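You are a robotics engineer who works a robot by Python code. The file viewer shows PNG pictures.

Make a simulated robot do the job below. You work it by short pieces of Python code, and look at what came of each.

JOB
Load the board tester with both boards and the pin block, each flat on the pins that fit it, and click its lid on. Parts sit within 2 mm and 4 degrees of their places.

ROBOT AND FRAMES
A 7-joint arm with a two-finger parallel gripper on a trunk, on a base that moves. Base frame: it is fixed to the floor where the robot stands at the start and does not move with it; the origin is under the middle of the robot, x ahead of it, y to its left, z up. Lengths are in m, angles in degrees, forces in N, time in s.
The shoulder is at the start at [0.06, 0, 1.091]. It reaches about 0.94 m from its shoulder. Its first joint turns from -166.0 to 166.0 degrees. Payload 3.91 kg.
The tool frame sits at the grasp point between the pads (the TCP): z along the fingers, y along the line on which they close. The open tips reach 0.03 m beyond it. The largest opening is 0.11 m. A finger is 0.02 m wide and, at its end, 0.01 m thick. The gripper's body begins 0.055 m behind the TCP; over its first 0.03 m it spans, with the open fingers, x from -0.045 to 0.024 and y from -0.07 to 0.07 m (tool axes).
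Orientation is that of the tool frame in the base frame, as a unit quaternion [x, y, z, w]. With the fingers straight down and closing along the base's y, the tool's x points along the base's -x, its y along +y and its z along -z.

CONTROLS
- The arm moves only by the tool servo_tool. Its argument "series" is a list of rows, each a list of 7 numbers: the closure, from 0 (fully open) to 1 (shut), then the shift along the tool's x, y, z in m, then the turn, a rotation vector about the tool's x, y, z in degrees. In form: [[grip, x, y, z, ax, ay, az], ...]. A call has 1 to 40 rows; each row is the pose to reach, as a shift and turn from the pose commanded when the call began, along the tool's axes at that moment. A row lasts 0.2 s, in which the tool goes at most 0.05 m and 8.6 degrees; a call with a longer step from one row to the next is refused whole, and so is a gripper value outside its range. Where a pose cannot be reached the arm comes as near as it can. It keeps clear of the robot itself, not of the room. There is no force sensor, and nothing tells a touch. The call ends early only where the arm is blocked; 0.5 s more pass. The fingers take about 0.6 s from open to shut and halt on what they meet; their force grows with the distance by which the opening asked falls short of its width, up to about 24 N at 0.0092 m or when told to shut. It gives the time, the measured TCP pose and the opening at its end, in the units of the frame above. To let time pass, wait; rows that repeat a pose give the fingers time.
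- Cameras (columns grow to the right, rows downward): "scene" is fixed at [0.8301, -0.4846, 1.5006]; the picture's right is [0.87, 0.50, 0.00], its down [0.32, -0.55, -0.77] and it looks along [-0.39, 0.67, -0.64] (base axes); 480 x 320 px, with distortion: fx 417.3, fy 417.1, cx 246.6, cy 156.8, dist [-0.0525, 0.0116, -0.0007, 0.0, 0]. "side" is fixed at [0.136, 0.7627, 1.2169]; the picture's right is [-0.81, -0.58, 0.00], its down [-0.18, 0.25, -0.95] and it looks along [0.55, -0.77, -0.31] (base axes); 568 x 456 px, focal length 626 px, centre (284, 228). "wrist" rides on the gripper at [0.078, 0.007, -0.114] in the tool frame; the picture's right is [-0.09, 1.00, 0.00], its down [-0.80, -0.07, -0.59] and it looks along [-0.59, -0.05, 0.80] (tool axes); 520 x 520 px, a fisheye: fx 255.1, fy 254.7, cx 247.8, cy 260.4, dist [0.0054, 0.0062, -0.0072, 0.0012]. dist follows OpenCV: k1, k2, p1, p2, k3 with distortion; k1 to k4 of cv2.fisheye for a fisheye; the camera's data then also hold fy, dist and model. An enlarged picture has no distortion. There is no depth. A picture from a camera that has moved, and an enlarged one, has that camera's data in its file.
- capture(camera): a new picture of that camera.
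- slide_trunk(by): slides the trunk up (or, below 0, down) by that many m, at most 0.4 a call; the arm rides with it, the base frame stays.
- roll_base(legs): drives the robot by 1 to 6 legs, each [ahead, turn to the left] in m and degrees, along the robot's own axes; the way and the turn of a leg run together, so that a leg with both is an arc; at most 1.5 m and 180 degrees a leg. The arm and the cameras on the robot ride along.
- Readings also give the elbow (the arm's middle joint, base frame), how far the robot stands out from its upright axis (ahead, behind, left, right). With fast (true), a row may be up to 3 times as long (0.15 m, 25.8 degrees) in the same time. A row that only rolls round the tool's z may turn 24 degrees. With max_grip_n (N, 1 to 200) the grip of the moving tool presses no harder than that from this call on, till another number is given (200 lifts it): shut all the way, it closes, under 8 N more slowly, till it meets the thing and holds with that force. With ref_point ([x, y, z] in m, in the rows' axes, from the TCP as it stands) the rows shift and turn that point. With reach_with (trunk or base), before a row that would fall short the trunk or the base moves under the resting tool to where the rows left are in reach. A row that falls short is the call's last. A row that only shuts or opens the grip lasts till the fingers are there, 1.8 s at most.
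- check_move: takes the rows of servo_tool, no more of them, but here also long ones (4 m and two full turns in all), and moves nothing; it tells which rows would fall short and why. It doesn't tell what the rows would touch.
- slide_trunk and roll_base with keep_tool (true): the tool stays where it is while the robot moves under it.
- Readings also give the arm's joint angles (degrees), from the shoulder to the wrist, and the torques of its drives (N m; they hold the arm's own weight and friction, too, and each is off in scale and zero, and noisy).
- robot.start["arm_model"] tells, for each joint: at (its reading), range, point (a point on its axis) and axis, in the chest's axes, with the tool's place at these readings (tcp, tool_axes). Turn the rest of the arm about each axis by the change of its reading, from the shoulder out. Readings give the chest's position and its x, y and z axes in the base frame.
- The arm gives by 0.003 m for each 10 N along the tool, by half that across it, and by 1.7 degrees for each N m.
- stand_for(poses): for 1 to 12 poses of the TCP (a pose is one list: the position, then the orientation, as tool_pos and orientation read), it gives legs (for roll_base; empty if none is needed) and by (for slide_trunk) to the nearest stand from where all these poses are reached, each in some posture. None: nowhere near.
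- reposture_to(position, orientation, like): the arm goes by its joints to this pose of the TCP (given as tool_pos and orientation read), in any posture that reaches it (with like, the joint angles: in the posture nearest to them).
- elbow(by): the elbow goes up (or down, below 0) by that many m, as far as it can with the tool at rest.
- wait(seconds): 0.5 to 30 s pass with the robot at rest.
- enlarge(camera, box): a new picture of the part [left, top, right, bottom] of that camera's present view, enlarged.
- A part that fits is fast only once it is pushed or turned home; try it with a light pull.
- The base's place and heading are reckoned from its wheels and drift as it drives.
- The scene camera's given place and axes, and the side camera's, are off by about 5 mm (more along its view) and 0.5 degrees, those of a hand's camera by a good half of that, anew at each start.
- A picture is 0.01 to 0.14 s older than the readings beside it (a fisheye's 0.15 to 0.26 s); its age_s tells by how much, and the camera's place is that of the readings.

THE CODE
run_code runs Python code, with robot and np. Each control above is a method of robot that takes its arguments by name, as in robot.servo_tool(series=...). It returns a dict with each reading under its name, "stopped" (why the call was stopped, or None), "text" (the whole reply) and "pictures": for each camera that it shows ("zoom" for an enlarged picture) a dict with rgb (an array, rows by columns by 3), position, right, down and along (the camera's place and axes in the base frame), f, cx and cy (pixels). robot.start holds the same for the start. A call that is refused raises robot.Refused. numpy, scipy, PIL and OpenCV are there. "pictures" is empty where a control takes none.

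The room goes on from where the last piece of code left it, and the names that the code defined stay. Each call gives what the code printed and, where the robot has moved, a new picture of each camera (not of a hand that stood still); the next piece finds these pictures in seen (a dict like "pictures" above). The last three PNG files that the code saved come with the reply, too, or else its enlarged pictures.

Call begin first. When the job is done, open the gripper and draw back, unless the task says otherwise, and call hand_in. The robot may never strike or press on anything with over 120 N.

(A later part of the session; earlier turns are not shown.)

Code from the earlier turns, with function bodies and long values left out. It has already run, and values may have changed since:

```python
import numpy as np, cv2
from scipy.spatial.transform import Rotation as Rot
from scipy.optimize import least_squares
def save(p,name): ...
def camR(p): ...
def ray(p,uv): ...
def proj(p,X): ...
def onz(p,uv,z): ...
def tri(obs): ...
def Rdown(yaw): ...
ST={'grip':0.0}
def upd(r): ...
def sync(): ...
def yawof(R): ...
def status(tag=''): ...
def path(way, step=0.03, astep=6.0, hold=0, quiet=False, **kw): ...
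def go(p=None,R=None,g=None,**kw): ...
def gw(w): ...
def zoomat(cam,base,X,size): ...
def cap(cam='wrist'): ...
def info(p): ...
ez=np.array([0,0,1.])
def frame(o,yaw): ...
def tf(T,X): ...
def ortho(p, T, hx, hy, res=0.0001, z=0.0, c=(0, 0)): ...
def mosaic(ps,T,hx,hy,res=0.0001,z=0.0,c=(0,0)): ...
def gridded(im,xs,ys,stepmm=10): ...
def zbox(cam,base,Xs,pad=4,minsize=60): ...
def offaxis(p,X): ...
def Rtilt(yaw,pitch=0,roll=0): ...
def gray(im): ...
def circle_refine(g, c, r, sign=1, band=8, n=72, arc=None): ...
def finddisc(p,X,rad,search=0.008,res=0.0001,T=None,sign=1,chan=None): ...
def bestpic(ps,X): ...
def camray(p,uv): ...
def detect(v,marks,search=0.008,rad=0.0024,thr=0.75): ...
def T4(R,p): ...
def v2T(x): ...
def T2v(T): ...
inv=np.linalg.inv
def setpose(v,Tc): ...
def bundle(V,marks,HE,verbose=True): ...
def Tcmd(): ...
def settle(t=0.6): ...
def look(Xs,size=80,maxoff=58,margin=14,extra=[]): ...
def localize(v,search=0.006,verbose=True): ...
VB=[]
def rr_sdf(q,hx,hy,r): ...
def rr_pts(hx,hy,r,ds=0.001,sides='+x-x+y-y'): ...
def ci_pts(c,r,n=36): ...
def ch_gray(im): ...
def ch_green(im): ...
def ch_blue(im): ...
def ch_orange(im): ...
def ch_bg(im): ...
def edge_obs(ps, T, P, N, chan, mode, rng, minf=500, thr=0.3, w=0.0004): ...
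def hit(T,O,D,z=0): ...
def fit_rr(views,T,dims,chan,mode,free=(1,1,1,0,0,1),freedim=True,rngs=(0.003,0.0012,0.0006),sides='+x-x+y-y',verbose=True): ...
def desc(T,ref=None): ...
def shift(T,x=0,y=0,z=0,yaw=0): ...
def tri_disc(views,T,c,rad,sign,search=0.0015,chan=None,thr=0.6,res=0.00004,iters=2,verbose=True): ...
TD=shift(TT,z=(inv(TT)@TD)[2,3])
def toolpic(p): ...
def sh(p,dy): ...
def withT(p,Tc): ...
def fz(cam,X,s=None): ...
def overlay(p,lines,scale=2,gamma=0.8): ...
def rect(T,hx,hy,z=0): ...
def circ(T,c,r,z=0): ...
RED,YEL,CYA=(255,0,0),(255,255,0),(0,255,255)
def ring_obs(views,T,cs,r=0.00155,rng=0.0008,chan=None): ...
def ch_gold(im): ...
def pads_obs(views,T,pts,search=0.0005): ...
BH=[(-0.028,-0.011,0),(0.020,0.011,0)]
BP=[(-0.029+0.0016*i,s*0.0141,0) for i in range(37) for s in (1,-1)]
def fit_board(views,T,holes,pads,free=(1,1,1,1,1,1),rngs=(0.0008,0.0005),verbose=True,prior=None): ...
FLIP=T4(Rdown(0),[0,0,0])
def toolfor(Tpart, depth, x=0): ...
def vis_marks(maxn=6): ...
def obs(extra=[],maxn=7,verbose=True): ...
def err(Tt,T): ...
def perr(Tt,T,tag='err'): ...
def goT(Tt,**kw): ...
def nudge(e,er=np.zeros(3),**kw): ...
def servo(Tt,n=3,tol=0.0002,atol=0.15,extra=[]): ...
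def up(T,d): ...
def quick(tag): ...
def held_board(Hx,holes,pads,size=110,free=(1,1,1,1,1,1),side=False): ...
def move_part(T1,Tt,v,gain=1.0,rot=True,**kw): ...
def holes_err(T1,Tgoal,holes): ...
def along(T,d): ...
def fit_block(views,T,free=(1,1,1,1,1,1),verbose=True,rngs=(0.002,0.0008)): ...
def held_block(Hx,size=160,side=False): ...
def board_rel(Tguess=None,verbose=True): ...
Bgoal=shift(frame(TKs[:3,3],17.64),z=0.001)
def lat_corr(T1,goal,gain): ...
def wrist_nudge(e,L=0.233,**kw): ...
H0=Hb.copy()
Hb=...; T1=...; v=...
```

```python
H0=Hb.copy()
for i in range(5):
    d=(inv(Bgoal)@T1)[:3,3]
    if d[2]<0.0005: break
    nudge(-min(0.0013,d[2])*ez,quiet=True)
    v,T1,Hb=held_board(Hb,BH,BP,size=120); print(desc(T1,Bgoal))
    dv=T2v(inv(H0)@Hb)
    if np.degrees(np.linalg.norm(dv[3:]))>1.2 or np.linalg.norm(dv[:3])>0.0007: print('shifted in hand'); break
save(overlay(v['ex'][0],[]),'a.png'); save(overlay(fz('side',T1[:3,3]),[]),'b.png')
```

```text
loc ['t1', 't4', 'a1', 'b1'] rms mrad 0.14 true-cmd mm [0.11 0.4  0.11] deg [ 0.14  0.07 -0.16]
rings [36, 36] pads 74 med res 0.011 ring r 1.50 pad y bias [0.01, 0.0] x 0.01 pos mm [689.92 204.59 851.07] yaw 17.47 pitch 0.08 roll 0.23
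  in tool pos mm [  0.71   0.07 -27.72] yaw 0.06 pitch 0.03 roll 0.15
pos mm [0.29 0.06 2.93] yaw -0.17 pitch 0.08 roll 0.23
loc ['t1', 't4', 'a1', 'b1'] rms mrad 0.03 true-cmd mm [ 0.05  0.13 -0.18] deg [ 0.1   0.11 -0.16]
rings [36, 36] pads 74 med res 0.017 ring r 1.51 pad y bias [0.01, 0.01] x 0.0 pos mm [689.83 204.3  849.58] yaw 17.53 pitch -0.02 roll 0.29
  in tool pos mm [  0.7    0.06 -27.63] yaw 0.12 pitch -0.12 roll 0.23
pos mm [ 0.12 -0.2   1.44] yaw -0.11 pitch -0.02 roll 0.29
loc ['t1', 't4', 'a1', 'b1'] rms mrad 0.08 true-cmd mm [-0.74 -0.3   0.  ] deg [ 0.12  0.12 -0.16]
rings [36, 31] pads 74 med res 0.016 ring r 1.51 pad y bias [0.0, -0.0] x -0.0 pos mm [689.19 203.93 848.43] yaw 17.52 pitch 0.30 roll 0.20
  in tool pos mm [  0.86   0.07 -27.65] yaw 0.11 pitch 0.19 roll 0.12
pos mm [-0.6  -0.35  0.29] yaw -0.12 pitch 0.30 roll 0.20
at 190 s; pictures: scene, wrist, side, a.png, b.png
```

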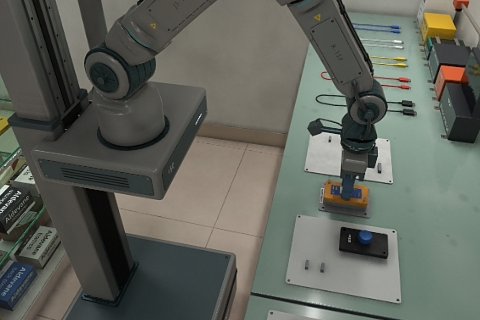

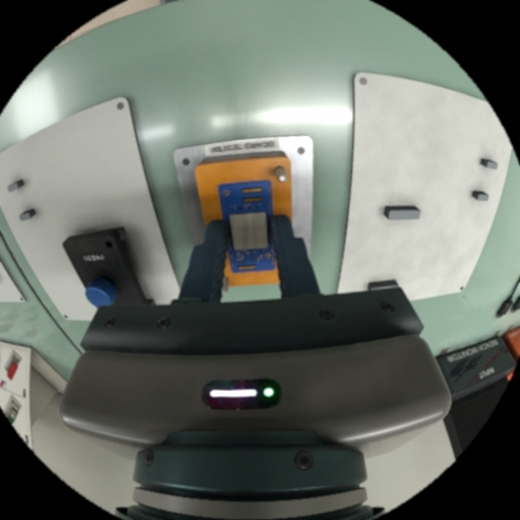

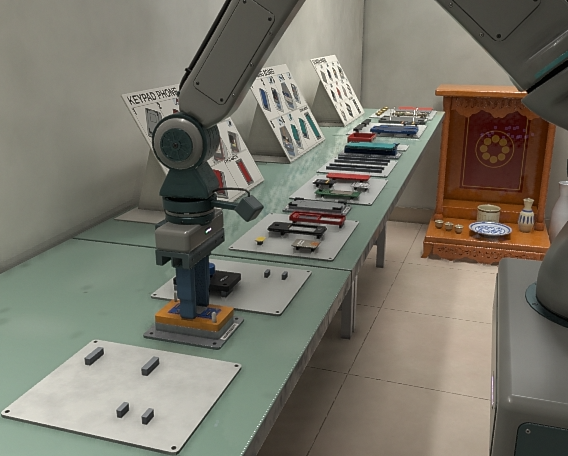

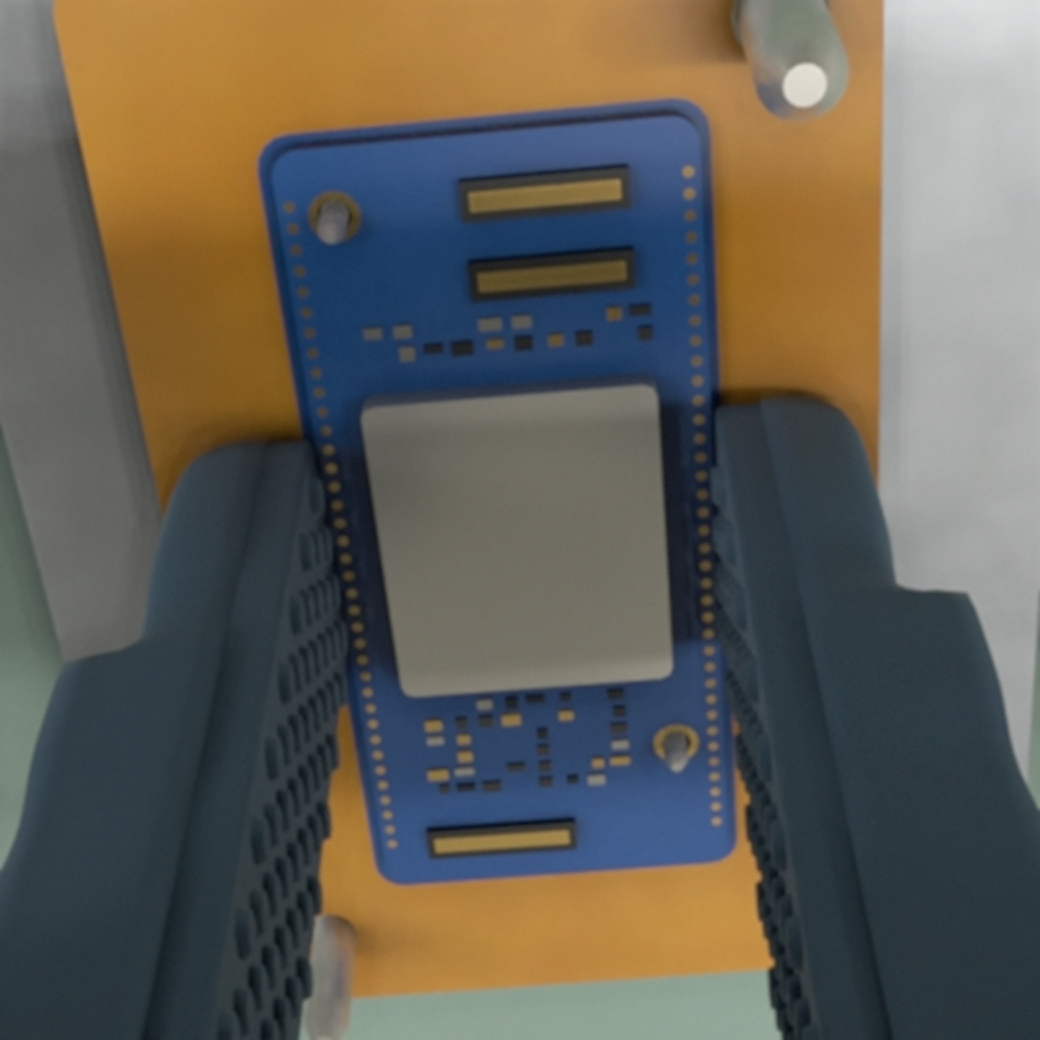

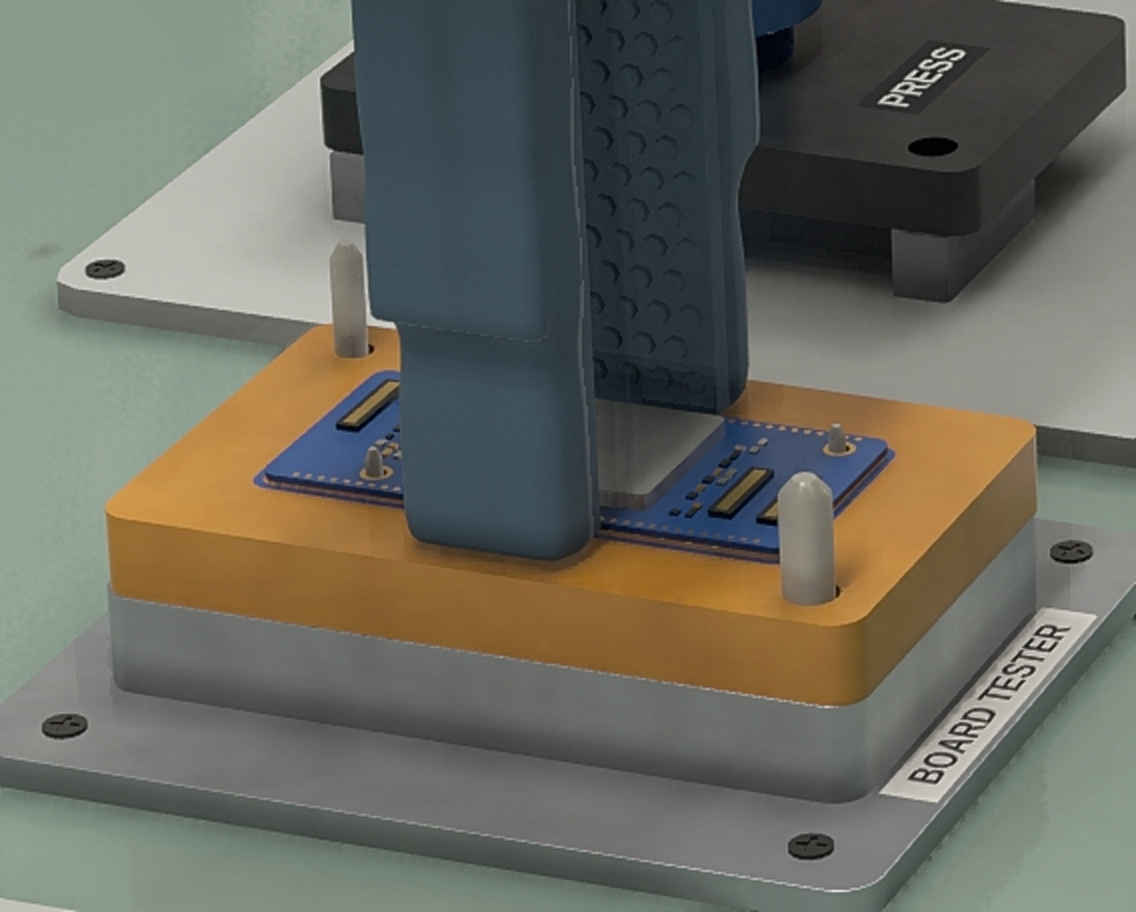

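```python
go(g=gw(0.038),hold=4)
go(ST['cp']+0.008*ez,step=0.003,quiet=True)
go(ST['cp']+0.035*ez,step=0.012)
v=obs([(Bgoal[:3,3],125)]); ps=fz('side',Bgoal[:3,3]); pc=fz('scene',Bgoal[:3,3])
TBs=fit_board([v['ex'],[ps],[pc]],shift(Bgoal,x=-0.0004,y=-0.0003),BH,BP); print('blue vs deck',desc(TBs,TD))
save(overlay(ps,[]),'a.png')
# lid
a,b=VB[0]['ex'][1],VB[1]['ex'][1]
h1=tri([(a,(324,139)),(b,(181,152))]);h2=tri([(a,(201,438)),(b,(325,427))]);print(h1,h2,np.linalg.norm(h1[0]-h2[0]))
d=h2[0]-h1[0]; TL=frame((h1[0]+h2[0])/2,np.degrees(np.arctan2(d[1],d[0])-np.arctan2(-42,78))); print(desc(TL))
pl=fz('side',TL[:3,3],110); pl2=fz('scene',TL[:3,3])
L=[(rect(TL,0.047,0.028),RED),(rect(TL,0.047,0.028,-0.009),YEL),(circ(TL,(0,0),0.013,0.02),CYA),(circ(TL,(-0.039,0.021),0.003),CYA),(circ(TL,(0.039,-0.021),0.002),CYA)]
save(overlay(pl,L,gamma=0.6),'b.png'); save(overlay(pl2,L,gamma=0.6),'c.png')
```

```text
t 191.3 p [0.6876 0.2042 0.8771] yaw 17.49 w 0.0386 meas-cmd mm [-2.78  0.65  1.51] deg [-0.02  0.05 -0.15] stopped None
 t 193.3 p [0.6892 0.2031 0.9176] yaw 17.49 w 0.0386 meas-cmd mm [-1.18 -0.45 -0.99] deg [-0.02  0.05 -0.15] stopped None
loc ['t1', 't4', 'a1', 'a4', 'b1'] rms mrad 0.12 true-cmd mm [-0.81 -0.27 -0.7 ] deg [ 0.1   0.13 -0.15]
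rings [97, 91] pads 200 med res 0.033 ring r 1.48 pad y bias [0.01, -0.01] x -0.01 pos mm [689.15 203.97 848.04] yaw 17.58 pitch 0.04 roll -0.12
blue vs deck pos mm [-0.65 -0.04 10.86] yaw -0.15 pitch 0.04 roll -0.12
(array([0.7234, 0.1018, 0.843 ]), [0.08, 0.08]) (array([0.81  , 0.0847, 0.8442]), [0.07, 0.07]) 0.0883159969831258
pos mm [766.69  93.27 843.62] yaw 17.17 pitch 0.00 roll 0.00
at 194 s; pictures: scene, wrist, side, a.png, b.png, c.png
```

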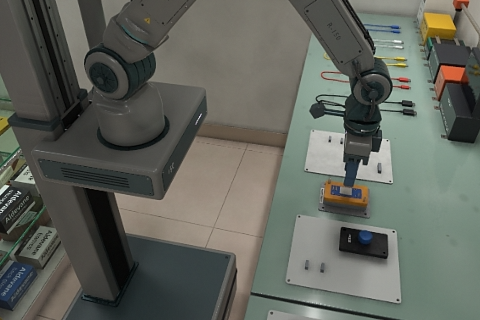

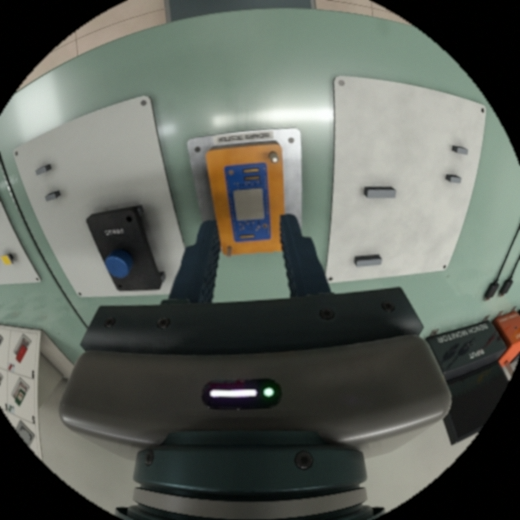

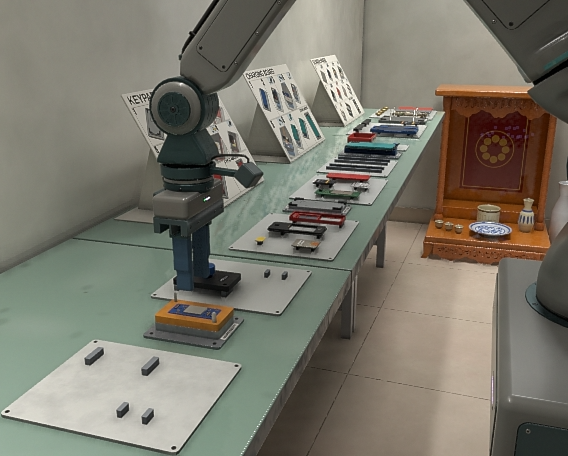

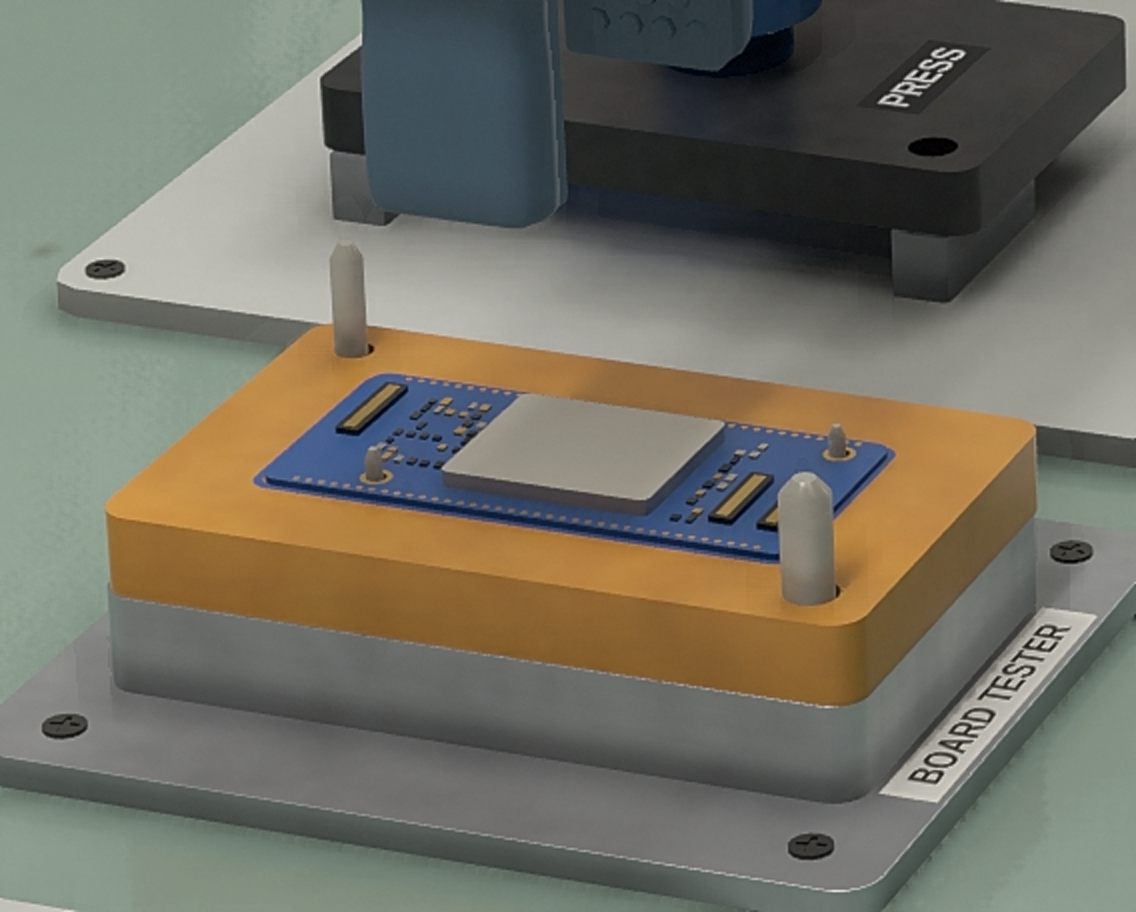

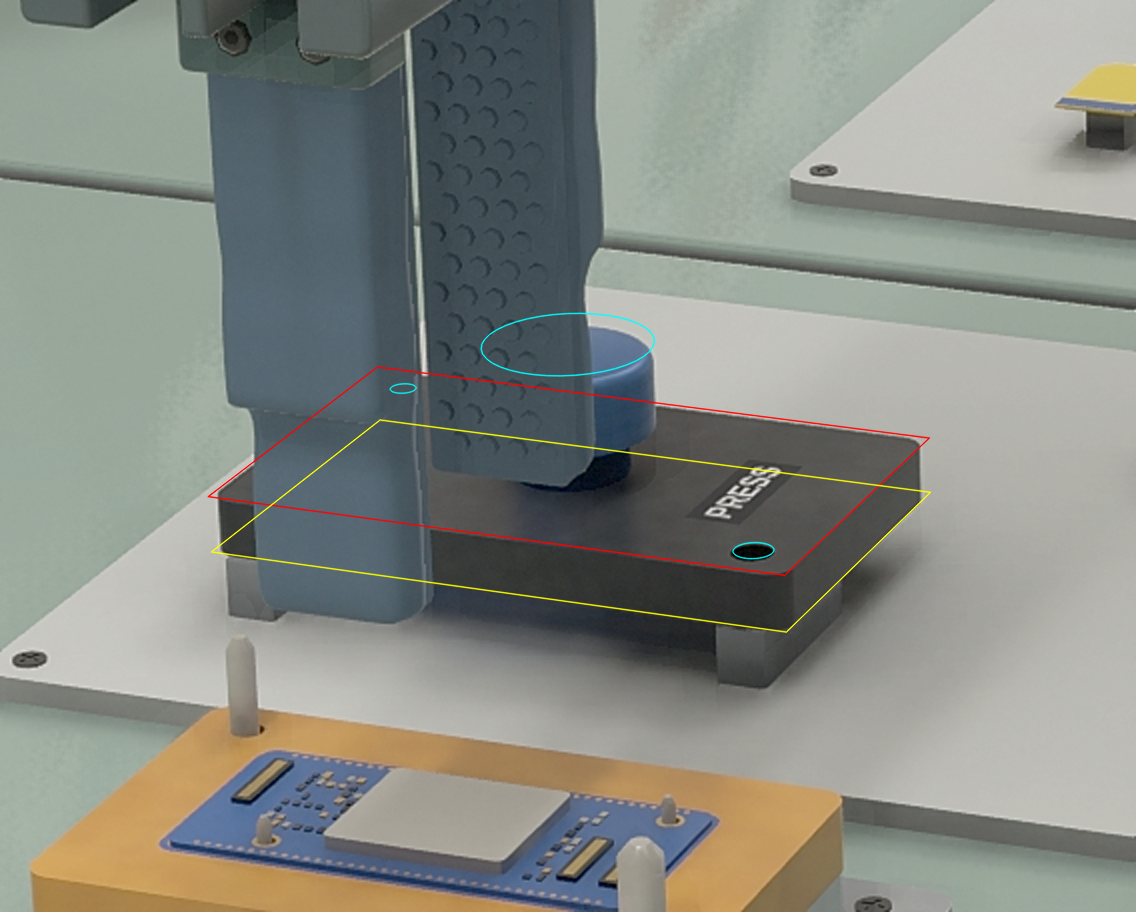

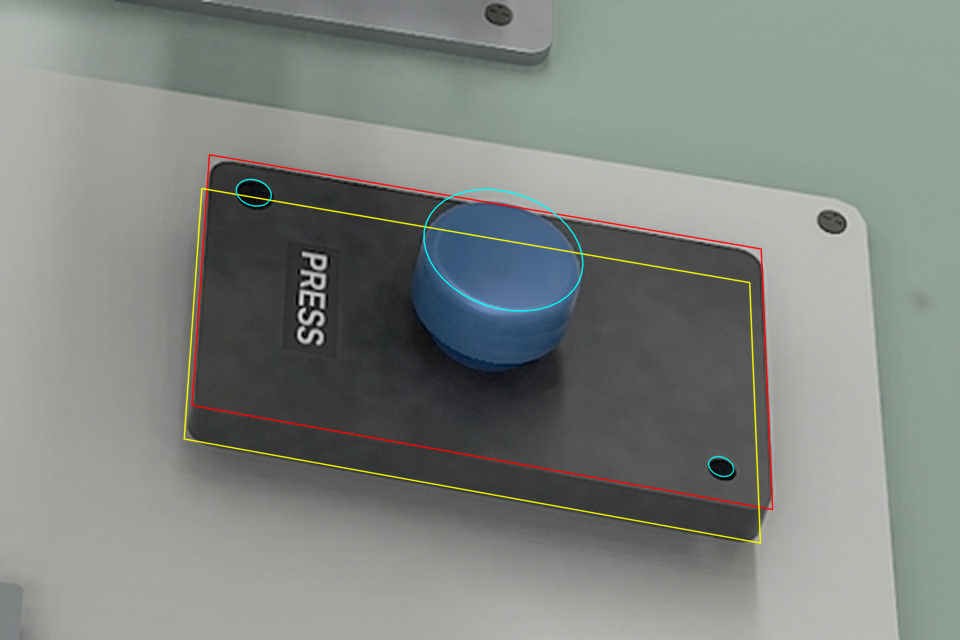

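```python
def ch_log(im): return 40*np.log(im.astype(np.float32).mean(2)+8)
LH=[((-0.039,0.021),0.00315),((0.039,-0.021),0.00215)]
def fit_lid(views,T,free=(1,1,1,1,1,1),rngs=(0.0015,0.0007,0.0005),verbose=True):
    free=np.array(free,bool)
    for rng in rngs:
        E=[];C=[[],[]]
        for ps in views:
            c=tf(inv(T),ps[0]['position']); sides=''
            if c[0]<0.047: sides+='+x'
            if c[0]>-0.047: sides+='-x'
            if c[1]<0.028: sides+='+y'
            if c[1]>-0.028: sides+='-y'
            P,N=rr_pts(0.047,0.028,0.004,sides=sides); k=np.abs(P[:,0])>0.014; k|=np.abs(N[:,0])>0
            E.append(edge_obs(ps,T,P[k],N[k],ch_log,'out',rng,thr=1.5))
            for j,(cc,r) in enumerate(LH):
                P,N=ci_pts(np.array(cc),r,48); C[j].append(edge_obs(ps,T,P,N,ch_log,'out',rng,thr=1.0))
        cat=lambda L:(np.vstack([o[0] for o in L]),np.vstack([o[1] for o in L]))
        Ec=cat(E);Cc=[cat(c) for c in C]
        def un(x):
            y=np.zeros(6);y[free]=x[:-2]; return T@v2T(y)
        def res(x):
            T2=un(x)
            return np.r_[(rr_sdf(hit(T2,*Ec),0.047,0.028,0.004)-x[-1])*1000,np.concatenate([(np.linalg.norm(hit(T2,*o)[:,:2]-cc,axis=1)-r-x[-2])*1000 for o,(cc,r) in zip(Cc,LH)]),x[-2:]*3000]
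        f=least_squares(res,np.zeros(free.sum()+2),loss='cauchy',f_scale=max(0.08,rng*100),x_scale=0.001); T=un(f.x)
    if verbose: print('lid n',[len(o[0]) for o in E],[len(o[0]) for o in Cc],'med %.3f'%np.median(np.abs(f.fun)),'bias',(f.x[-2:]*1000).round(2),desc(T))
    return T
TL=fit_lid([[a],[b],[pl2]],frame([TL[0,3],TL[1,3],0.8432],17.17))
TL=frame(TL[:3,3],Rot.from_matrix(TL[:3,:3]).as_euler('ZYX',degrees=True)[0])
Gl=toolfor(TL,0.0065)
go(np.r_[ST['cp'][:2],0.925],g=gw(0.067),quiet=True)
goT(up(Gl,0.058)); goT(up(Gl,0.016),step=0.01)
v=obs([(TL[:3,3],160)]); T1=fit_lid([v['ex']],TL); print(desc(T1,TL)); print('  in tool',desc(inv(v['T']@FLIP)@T1)); perr(up(Gl,0.016),v['T'])
def lidlines(T): return [(rect(T,0.047,0.028),RED),(circ(T,(-0.039,0.021),0.00315),CYA),(circ(T,(0.039,-0.021),0.00215),CYA)]
save(overlay(v['ex'][0],lidlines(TL),gamma=0.6),'a.png'); save(overlay(fz('side',TL[:3,3],110),lidlines(TL),gamma=0.6),'b.png')
```

```text
lid n [164, 106, 106] [133, 144] med 0.052 bias [-0.03 -0.11] pos mm [766.94  93.19 843.07] yaw 17.16 pitch 0.16 roll -0.12
 t 196.1 p [0.7665 0.0916 0.9237] yaw 17.49 w 0.0671 meas-cmd mm [-1.62 -1.26  0.72] deg [-0.    0.18  0.27] stopped None
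 t 197.5 p [0.7673 0.092  0.8807] yaw 17.49 w 0.0671 meas-cmd mm [-0.82 -0.86 -0.28] deg [-0.1   0.05  0.27] stopped None
loc ['t3', 't4', 'a4', 'b2'] rms mrad 0.15 true-cmd mm [-0.43 -0.1  -0.08] deg [0.04 0.14 0.24]
lid n [164] [41, 48] med 0.027 bias [-0.17 -0.22] pos mm [766.83  93.1  843.62] yaw 17.12 pitch 0.50 roll -0.00
pos mm [-0.13 -0.05  0.55] yaw -0.04 pitch 0.50 roll -0.00
  in tool pos mm [  0.39  -0.13 -37.76] yaw -0.29 pitch 0.38 roll -0.08
err (bench axes) mm [ 0.44 -0.03  0.08] deg [-0.08 -0.12 -0.24]
at 198 s; pictures: scene, wrist, side, a.png, b.png
```

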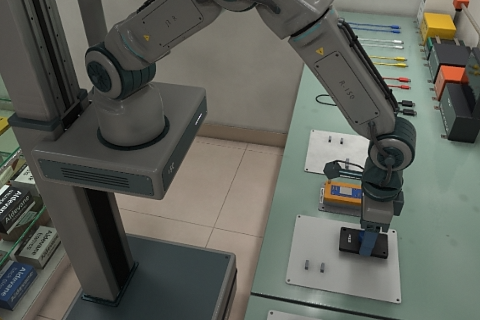

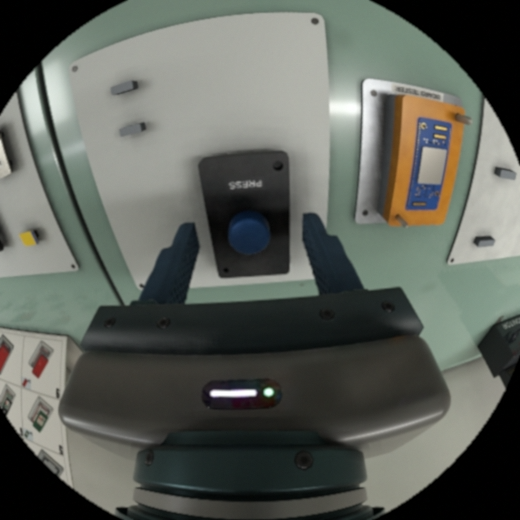

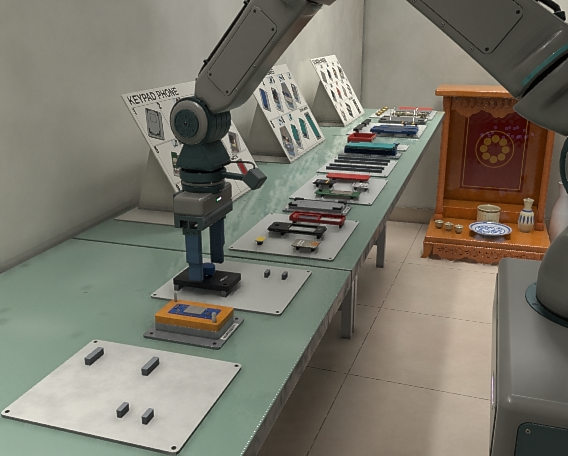

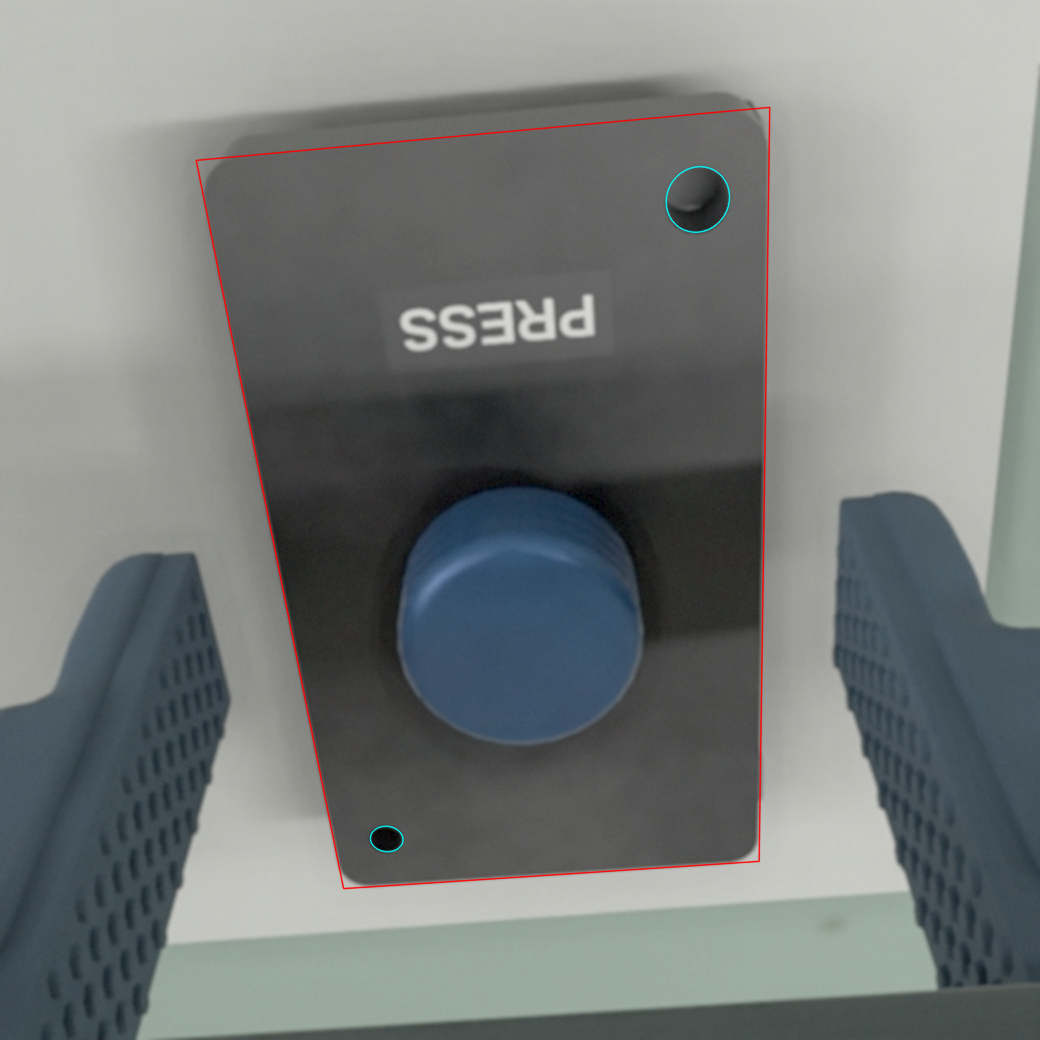

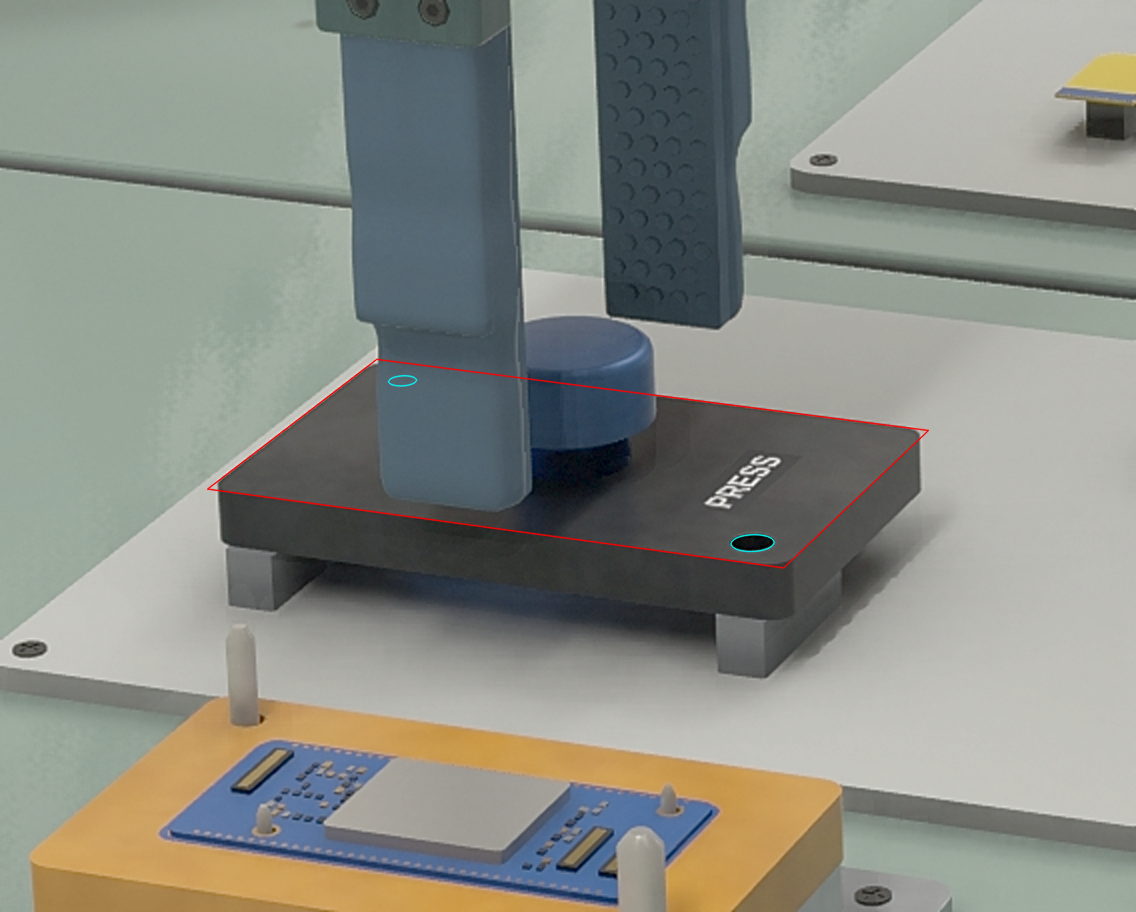

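```python
Gl=toolfor(TL,0.006)
e,er=err(Gl,v['T']); nudge(e,step=0.004,quiet=True)
v=obs([(TL[:3,3],165)]); perr(Gl,v['T']); T1=fit_lid([v['ex']],TL); print('before: in tool',desc(inv(v['T']@FLIP)@T1),'| map',desc(inv(v['T']@FLIP)@TL))
bias=inv(T1)@TL
go(g=1.0,max_grip_n=22,hold=6)
def held_lid(Hx,size=165):
    X=(Tcmd()@Hx)[:3,3]; v=obs([(X,size)])
    T1=fit_lid([v['ex']],v['T']@Hx@inv(bias))@bias
    print('  in tool',desc(inv(v['T']@FLIP)@T1)); return v,T1,inv(v['T'])@T1
v,T1,Hl=held_lid(inv(v['T'])@TL)
go(ST['cp']+0.010*ez,step=0.004,quiet=True)
go(ST['cp']+0.040*ez,step=0.012)
Lgoal=shift(TD,z=0.018)
goT(up(Lgoal,0.036)@inv(Hl),step=0.015)
v,T1,Hl=held_lid(Hl); print(desc(T1,Lgoal))
save(overlay(v['ex'][0],lidlines(T1),gamma=0.6),'a.png'); save(overlay(fz('side',T1[:3,3]-0.015*ez,110),lidlines(T1)+[(rect(T1,0.047,0.028,-0.008),YEL)],gamma=0.6),'b.png')
```

```text
loc ['t3', 't4'] rms mrad 0.01 true-cmd mm [-0.97  0.15 -0.7 ] deg [-0.04 -0.02  0.15]
err (bench axes) mm [ 0.44 -0.41  0.62] deg [ 0.04  0.01 -0.15]
lid n [160] [41, 48] med 0.023 bias [-0.15 -0.22] pos mm [766.64  93.17 843.57] yaw 17.02 pitch 0.32 roll -0.22
before: in tool pos mm [  0.16  -0.32 -21.78] yaw -0.29 pitch 0.33 roll -0.18 | map pos mm [  0.44  -0.39 -22.28] yaw -0.15 pitch 0.01 roll 0.04
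 t 201.5 p [0.767  0.0928 0.8659] yaw 17.49 w 0.0553 meas-cmd mm [-1.55 -0.16  0.33] deg [-0.1   0.05  0.27] stopped None
loc ['t3', 't4'] rms mrad 0.01 true-cmd mm [-1.01  0.29 -0.77] deg [-0.04 -0.02  0.15]
lid n [164] [41, 48] med 0.034 bias [-0.14 -0.22] pos mm [766.56  93.68 843.47] yaw 17.02 pitch 0.31 roll 0.12
  in tool pos mm [  0.51  -0.02 -22.31] yaw -0.15 pitch -0.00 roll 0.38
 t 204.4 p [0.7667 0.0933 0.9163] yaw 17.49 w 0.0553 meas-cmd mm [-1.85  0.34  0.73] deg [-0.1   0.05  0.27] stopped None
 t 206.7 p [0.6896 0.2048 0.914 ] yaw 17.95 w 0.0553 meas-cmd mm [-0.81  0.93  1.  ] deg [0.26 0.17 0.  ] stopped None
loc ['t1', 't4', 'a1', 'b1'] rms mrad 0.08 true-cmd mm [ 0.28  0.36 -0.23] deg [ 0.33  0.19 -0.01]
lid n [164] [31, 48] med 0.023 bias [-0.18 -0.19] pos mm [689.92 204.72 891.16] yaw 17.59 pitch 0.39 roll 0.21
  in tool pos mm [  0.77  -0.05 -22.6 ] yaw -0.14 pitch -0.02 roll 0.44
pos mm [ 0.6   0.38 35.48] yaw -0.00 pitch 0.06 roll 0.43
at 207 s; pictures: scene, wrist, side, a.png, b.png
```

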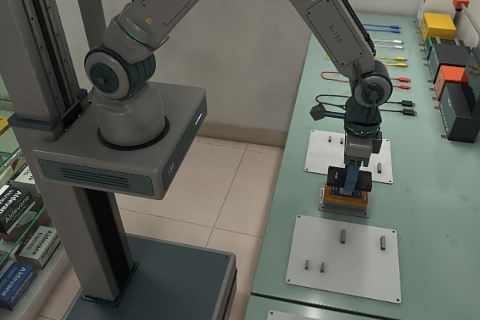

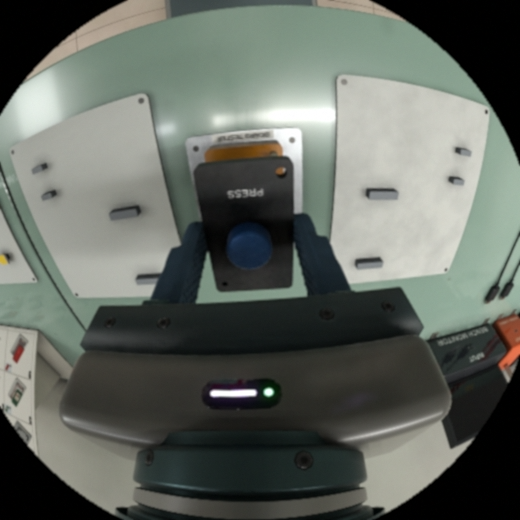

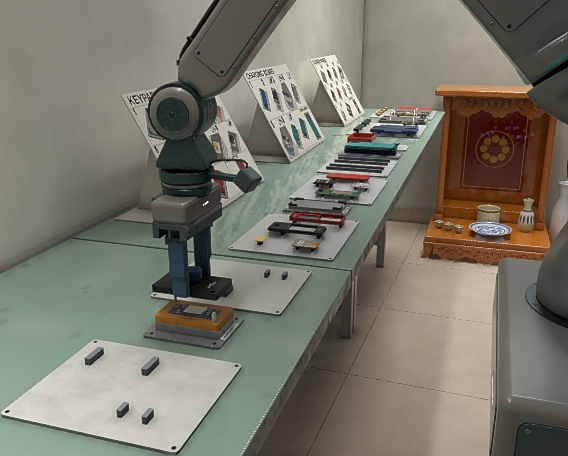

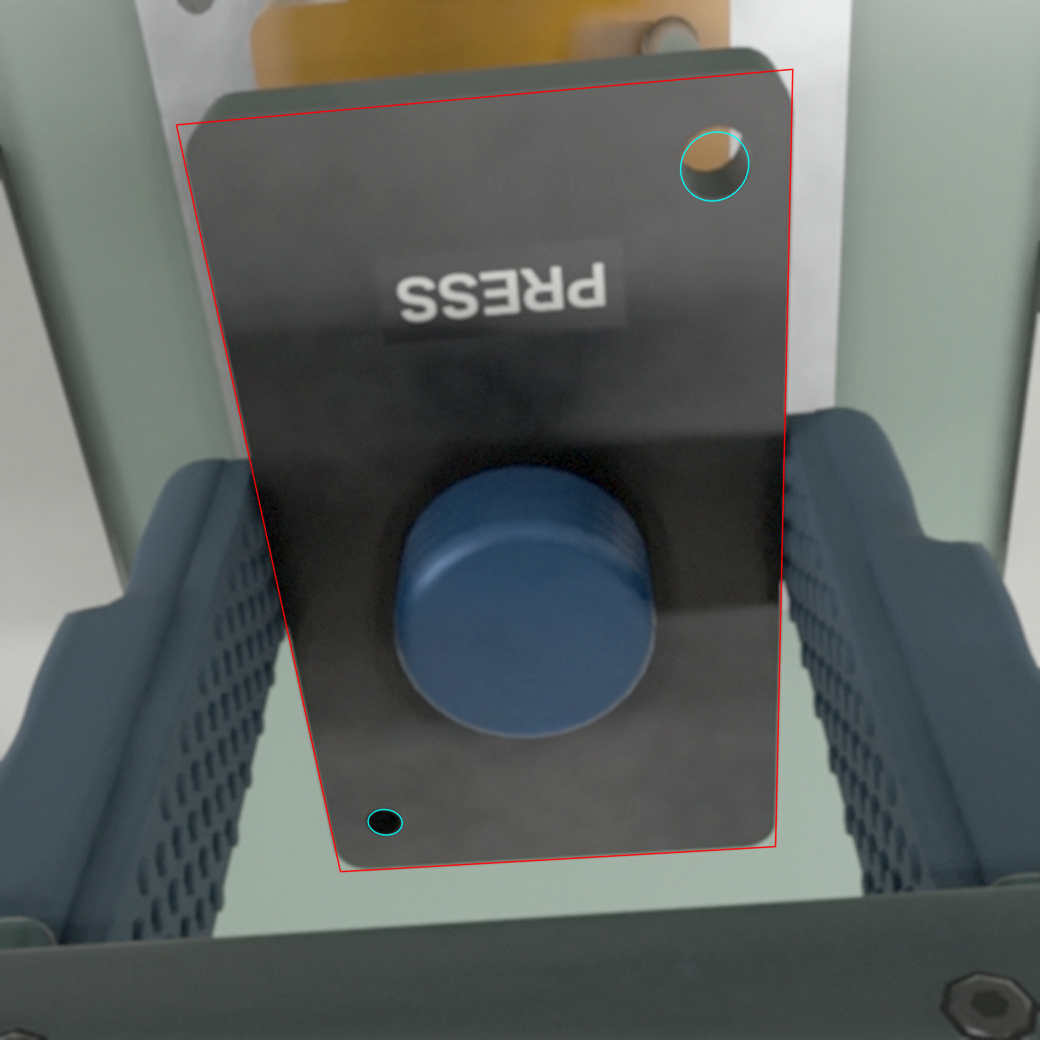

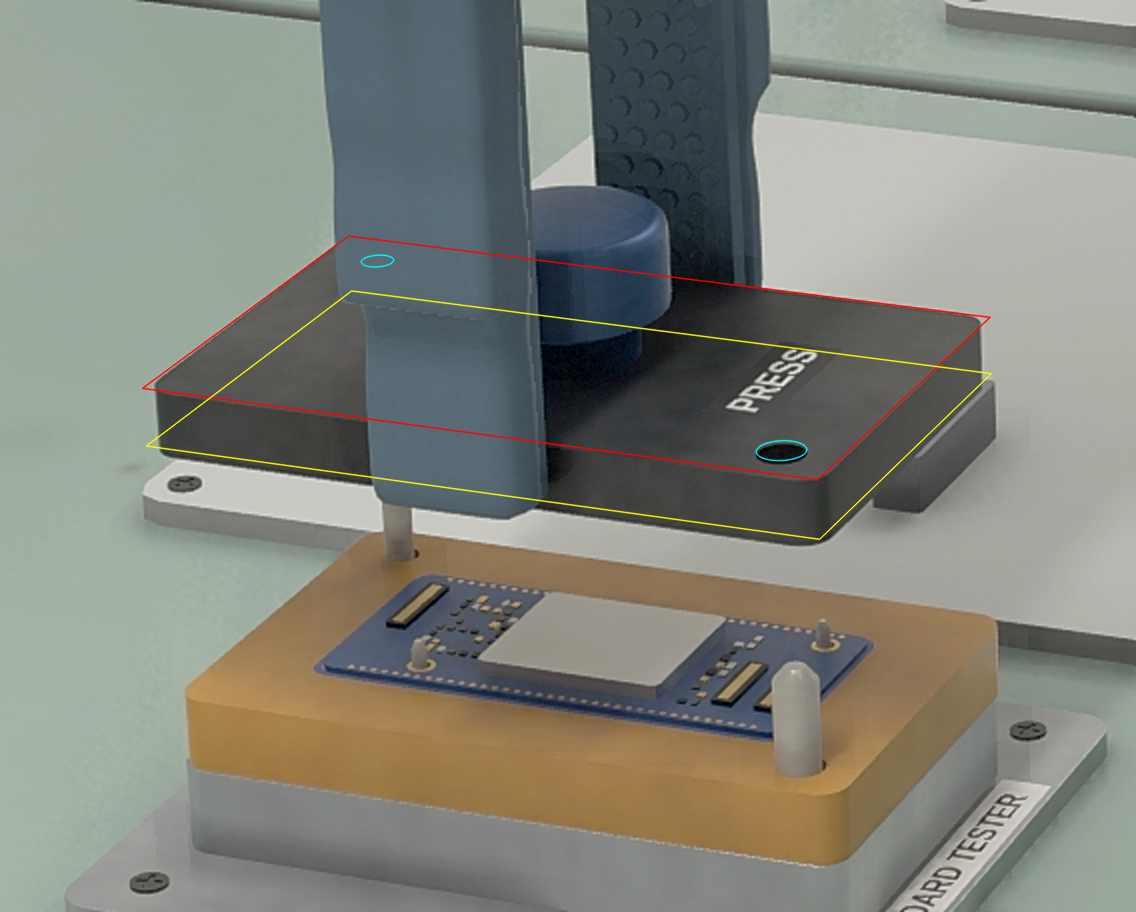

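```python
Lgoal=shift(TD,z=0.019)
Hl0=FLIP@frame([0.00045,0.00005,-0.0223],0.0)
def lid_now():
    X=(Tcmd()@Hl0)[:3,3]; v=obs([(X,165)]); T1=v['T']@Hl0; print('  lid vs seat',desc(T1,Lgoal)); return v,T1
T1=v['T']@Hl0
move_part(T1,up(Lgoal,0.023),v,step=0.003,quiet=True); v,T1=lid_now()
nudge(lat_corr(T1,Lgoal,0.6)+ez*(0.0165-(inv(Lgoal)@T1)[2,3]),step=0.002,quiet=True); v,T1=lid_now()
for i in range(4):
    d=(inv(Lgoal)@T1)[:3,3]
    if np.hypot(d[0],d[1])<0.0005: break
    nudge(lat_corr(T1,Lgoal,0.5),quiet=True,hold=1); v,T1=lid_now()
d=(inv(Lgoal)@T1)[:3,3]
if np.hypot(d[0],d[1])<0.0008:
    nudge(ez*(0.009-d[2]),step=0.0015,quiet=True); v,T1=lid_now()
save(overlay(v['ex'][0],lidlines(T1),gamma=0.6),'a.png'); save(overlay(fz('side',T1[:3,3]-0.008*ez,110),lidlines(T1),gamma=0.6),'b.png')
```

```text
loc ['t1', 't4', 'a1', 'b1'] rms mrad 0.04 true-cmd mm [-0.27 -0.22 -0.3 ] deg [-0.1   0.04  0.12]
  lid vs seat pos mm [-0.69 -0.56 22.94] yaw 0.13 pitch -0.01 roll -0.46
loc ['t1', 't4', 'a1', 'b1'] rms mrad 0.15 true-cmd mm [ 0.08 -0.15 -0.31] deg [-0.17  0.09  0.14]
  lid vs seat pos mm [ 0.05 -0.28 16.48] yaw 0.14 pitch 0.06 roll -0.51
loc ['t1', 't4', 'a1', 'b1'] rms mrad 0.04 true-cmd mm [ 0.09 -0.   -0.61] deg [-0.09  0.05  0.12]
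  lid vs seat pos mm [ 0.13 -0.12  8.7 ] yaw 0.13 pitch -0.01 roll -0.45
at 213 s; pictures: scene, wrist, side, a.png, b.png
```

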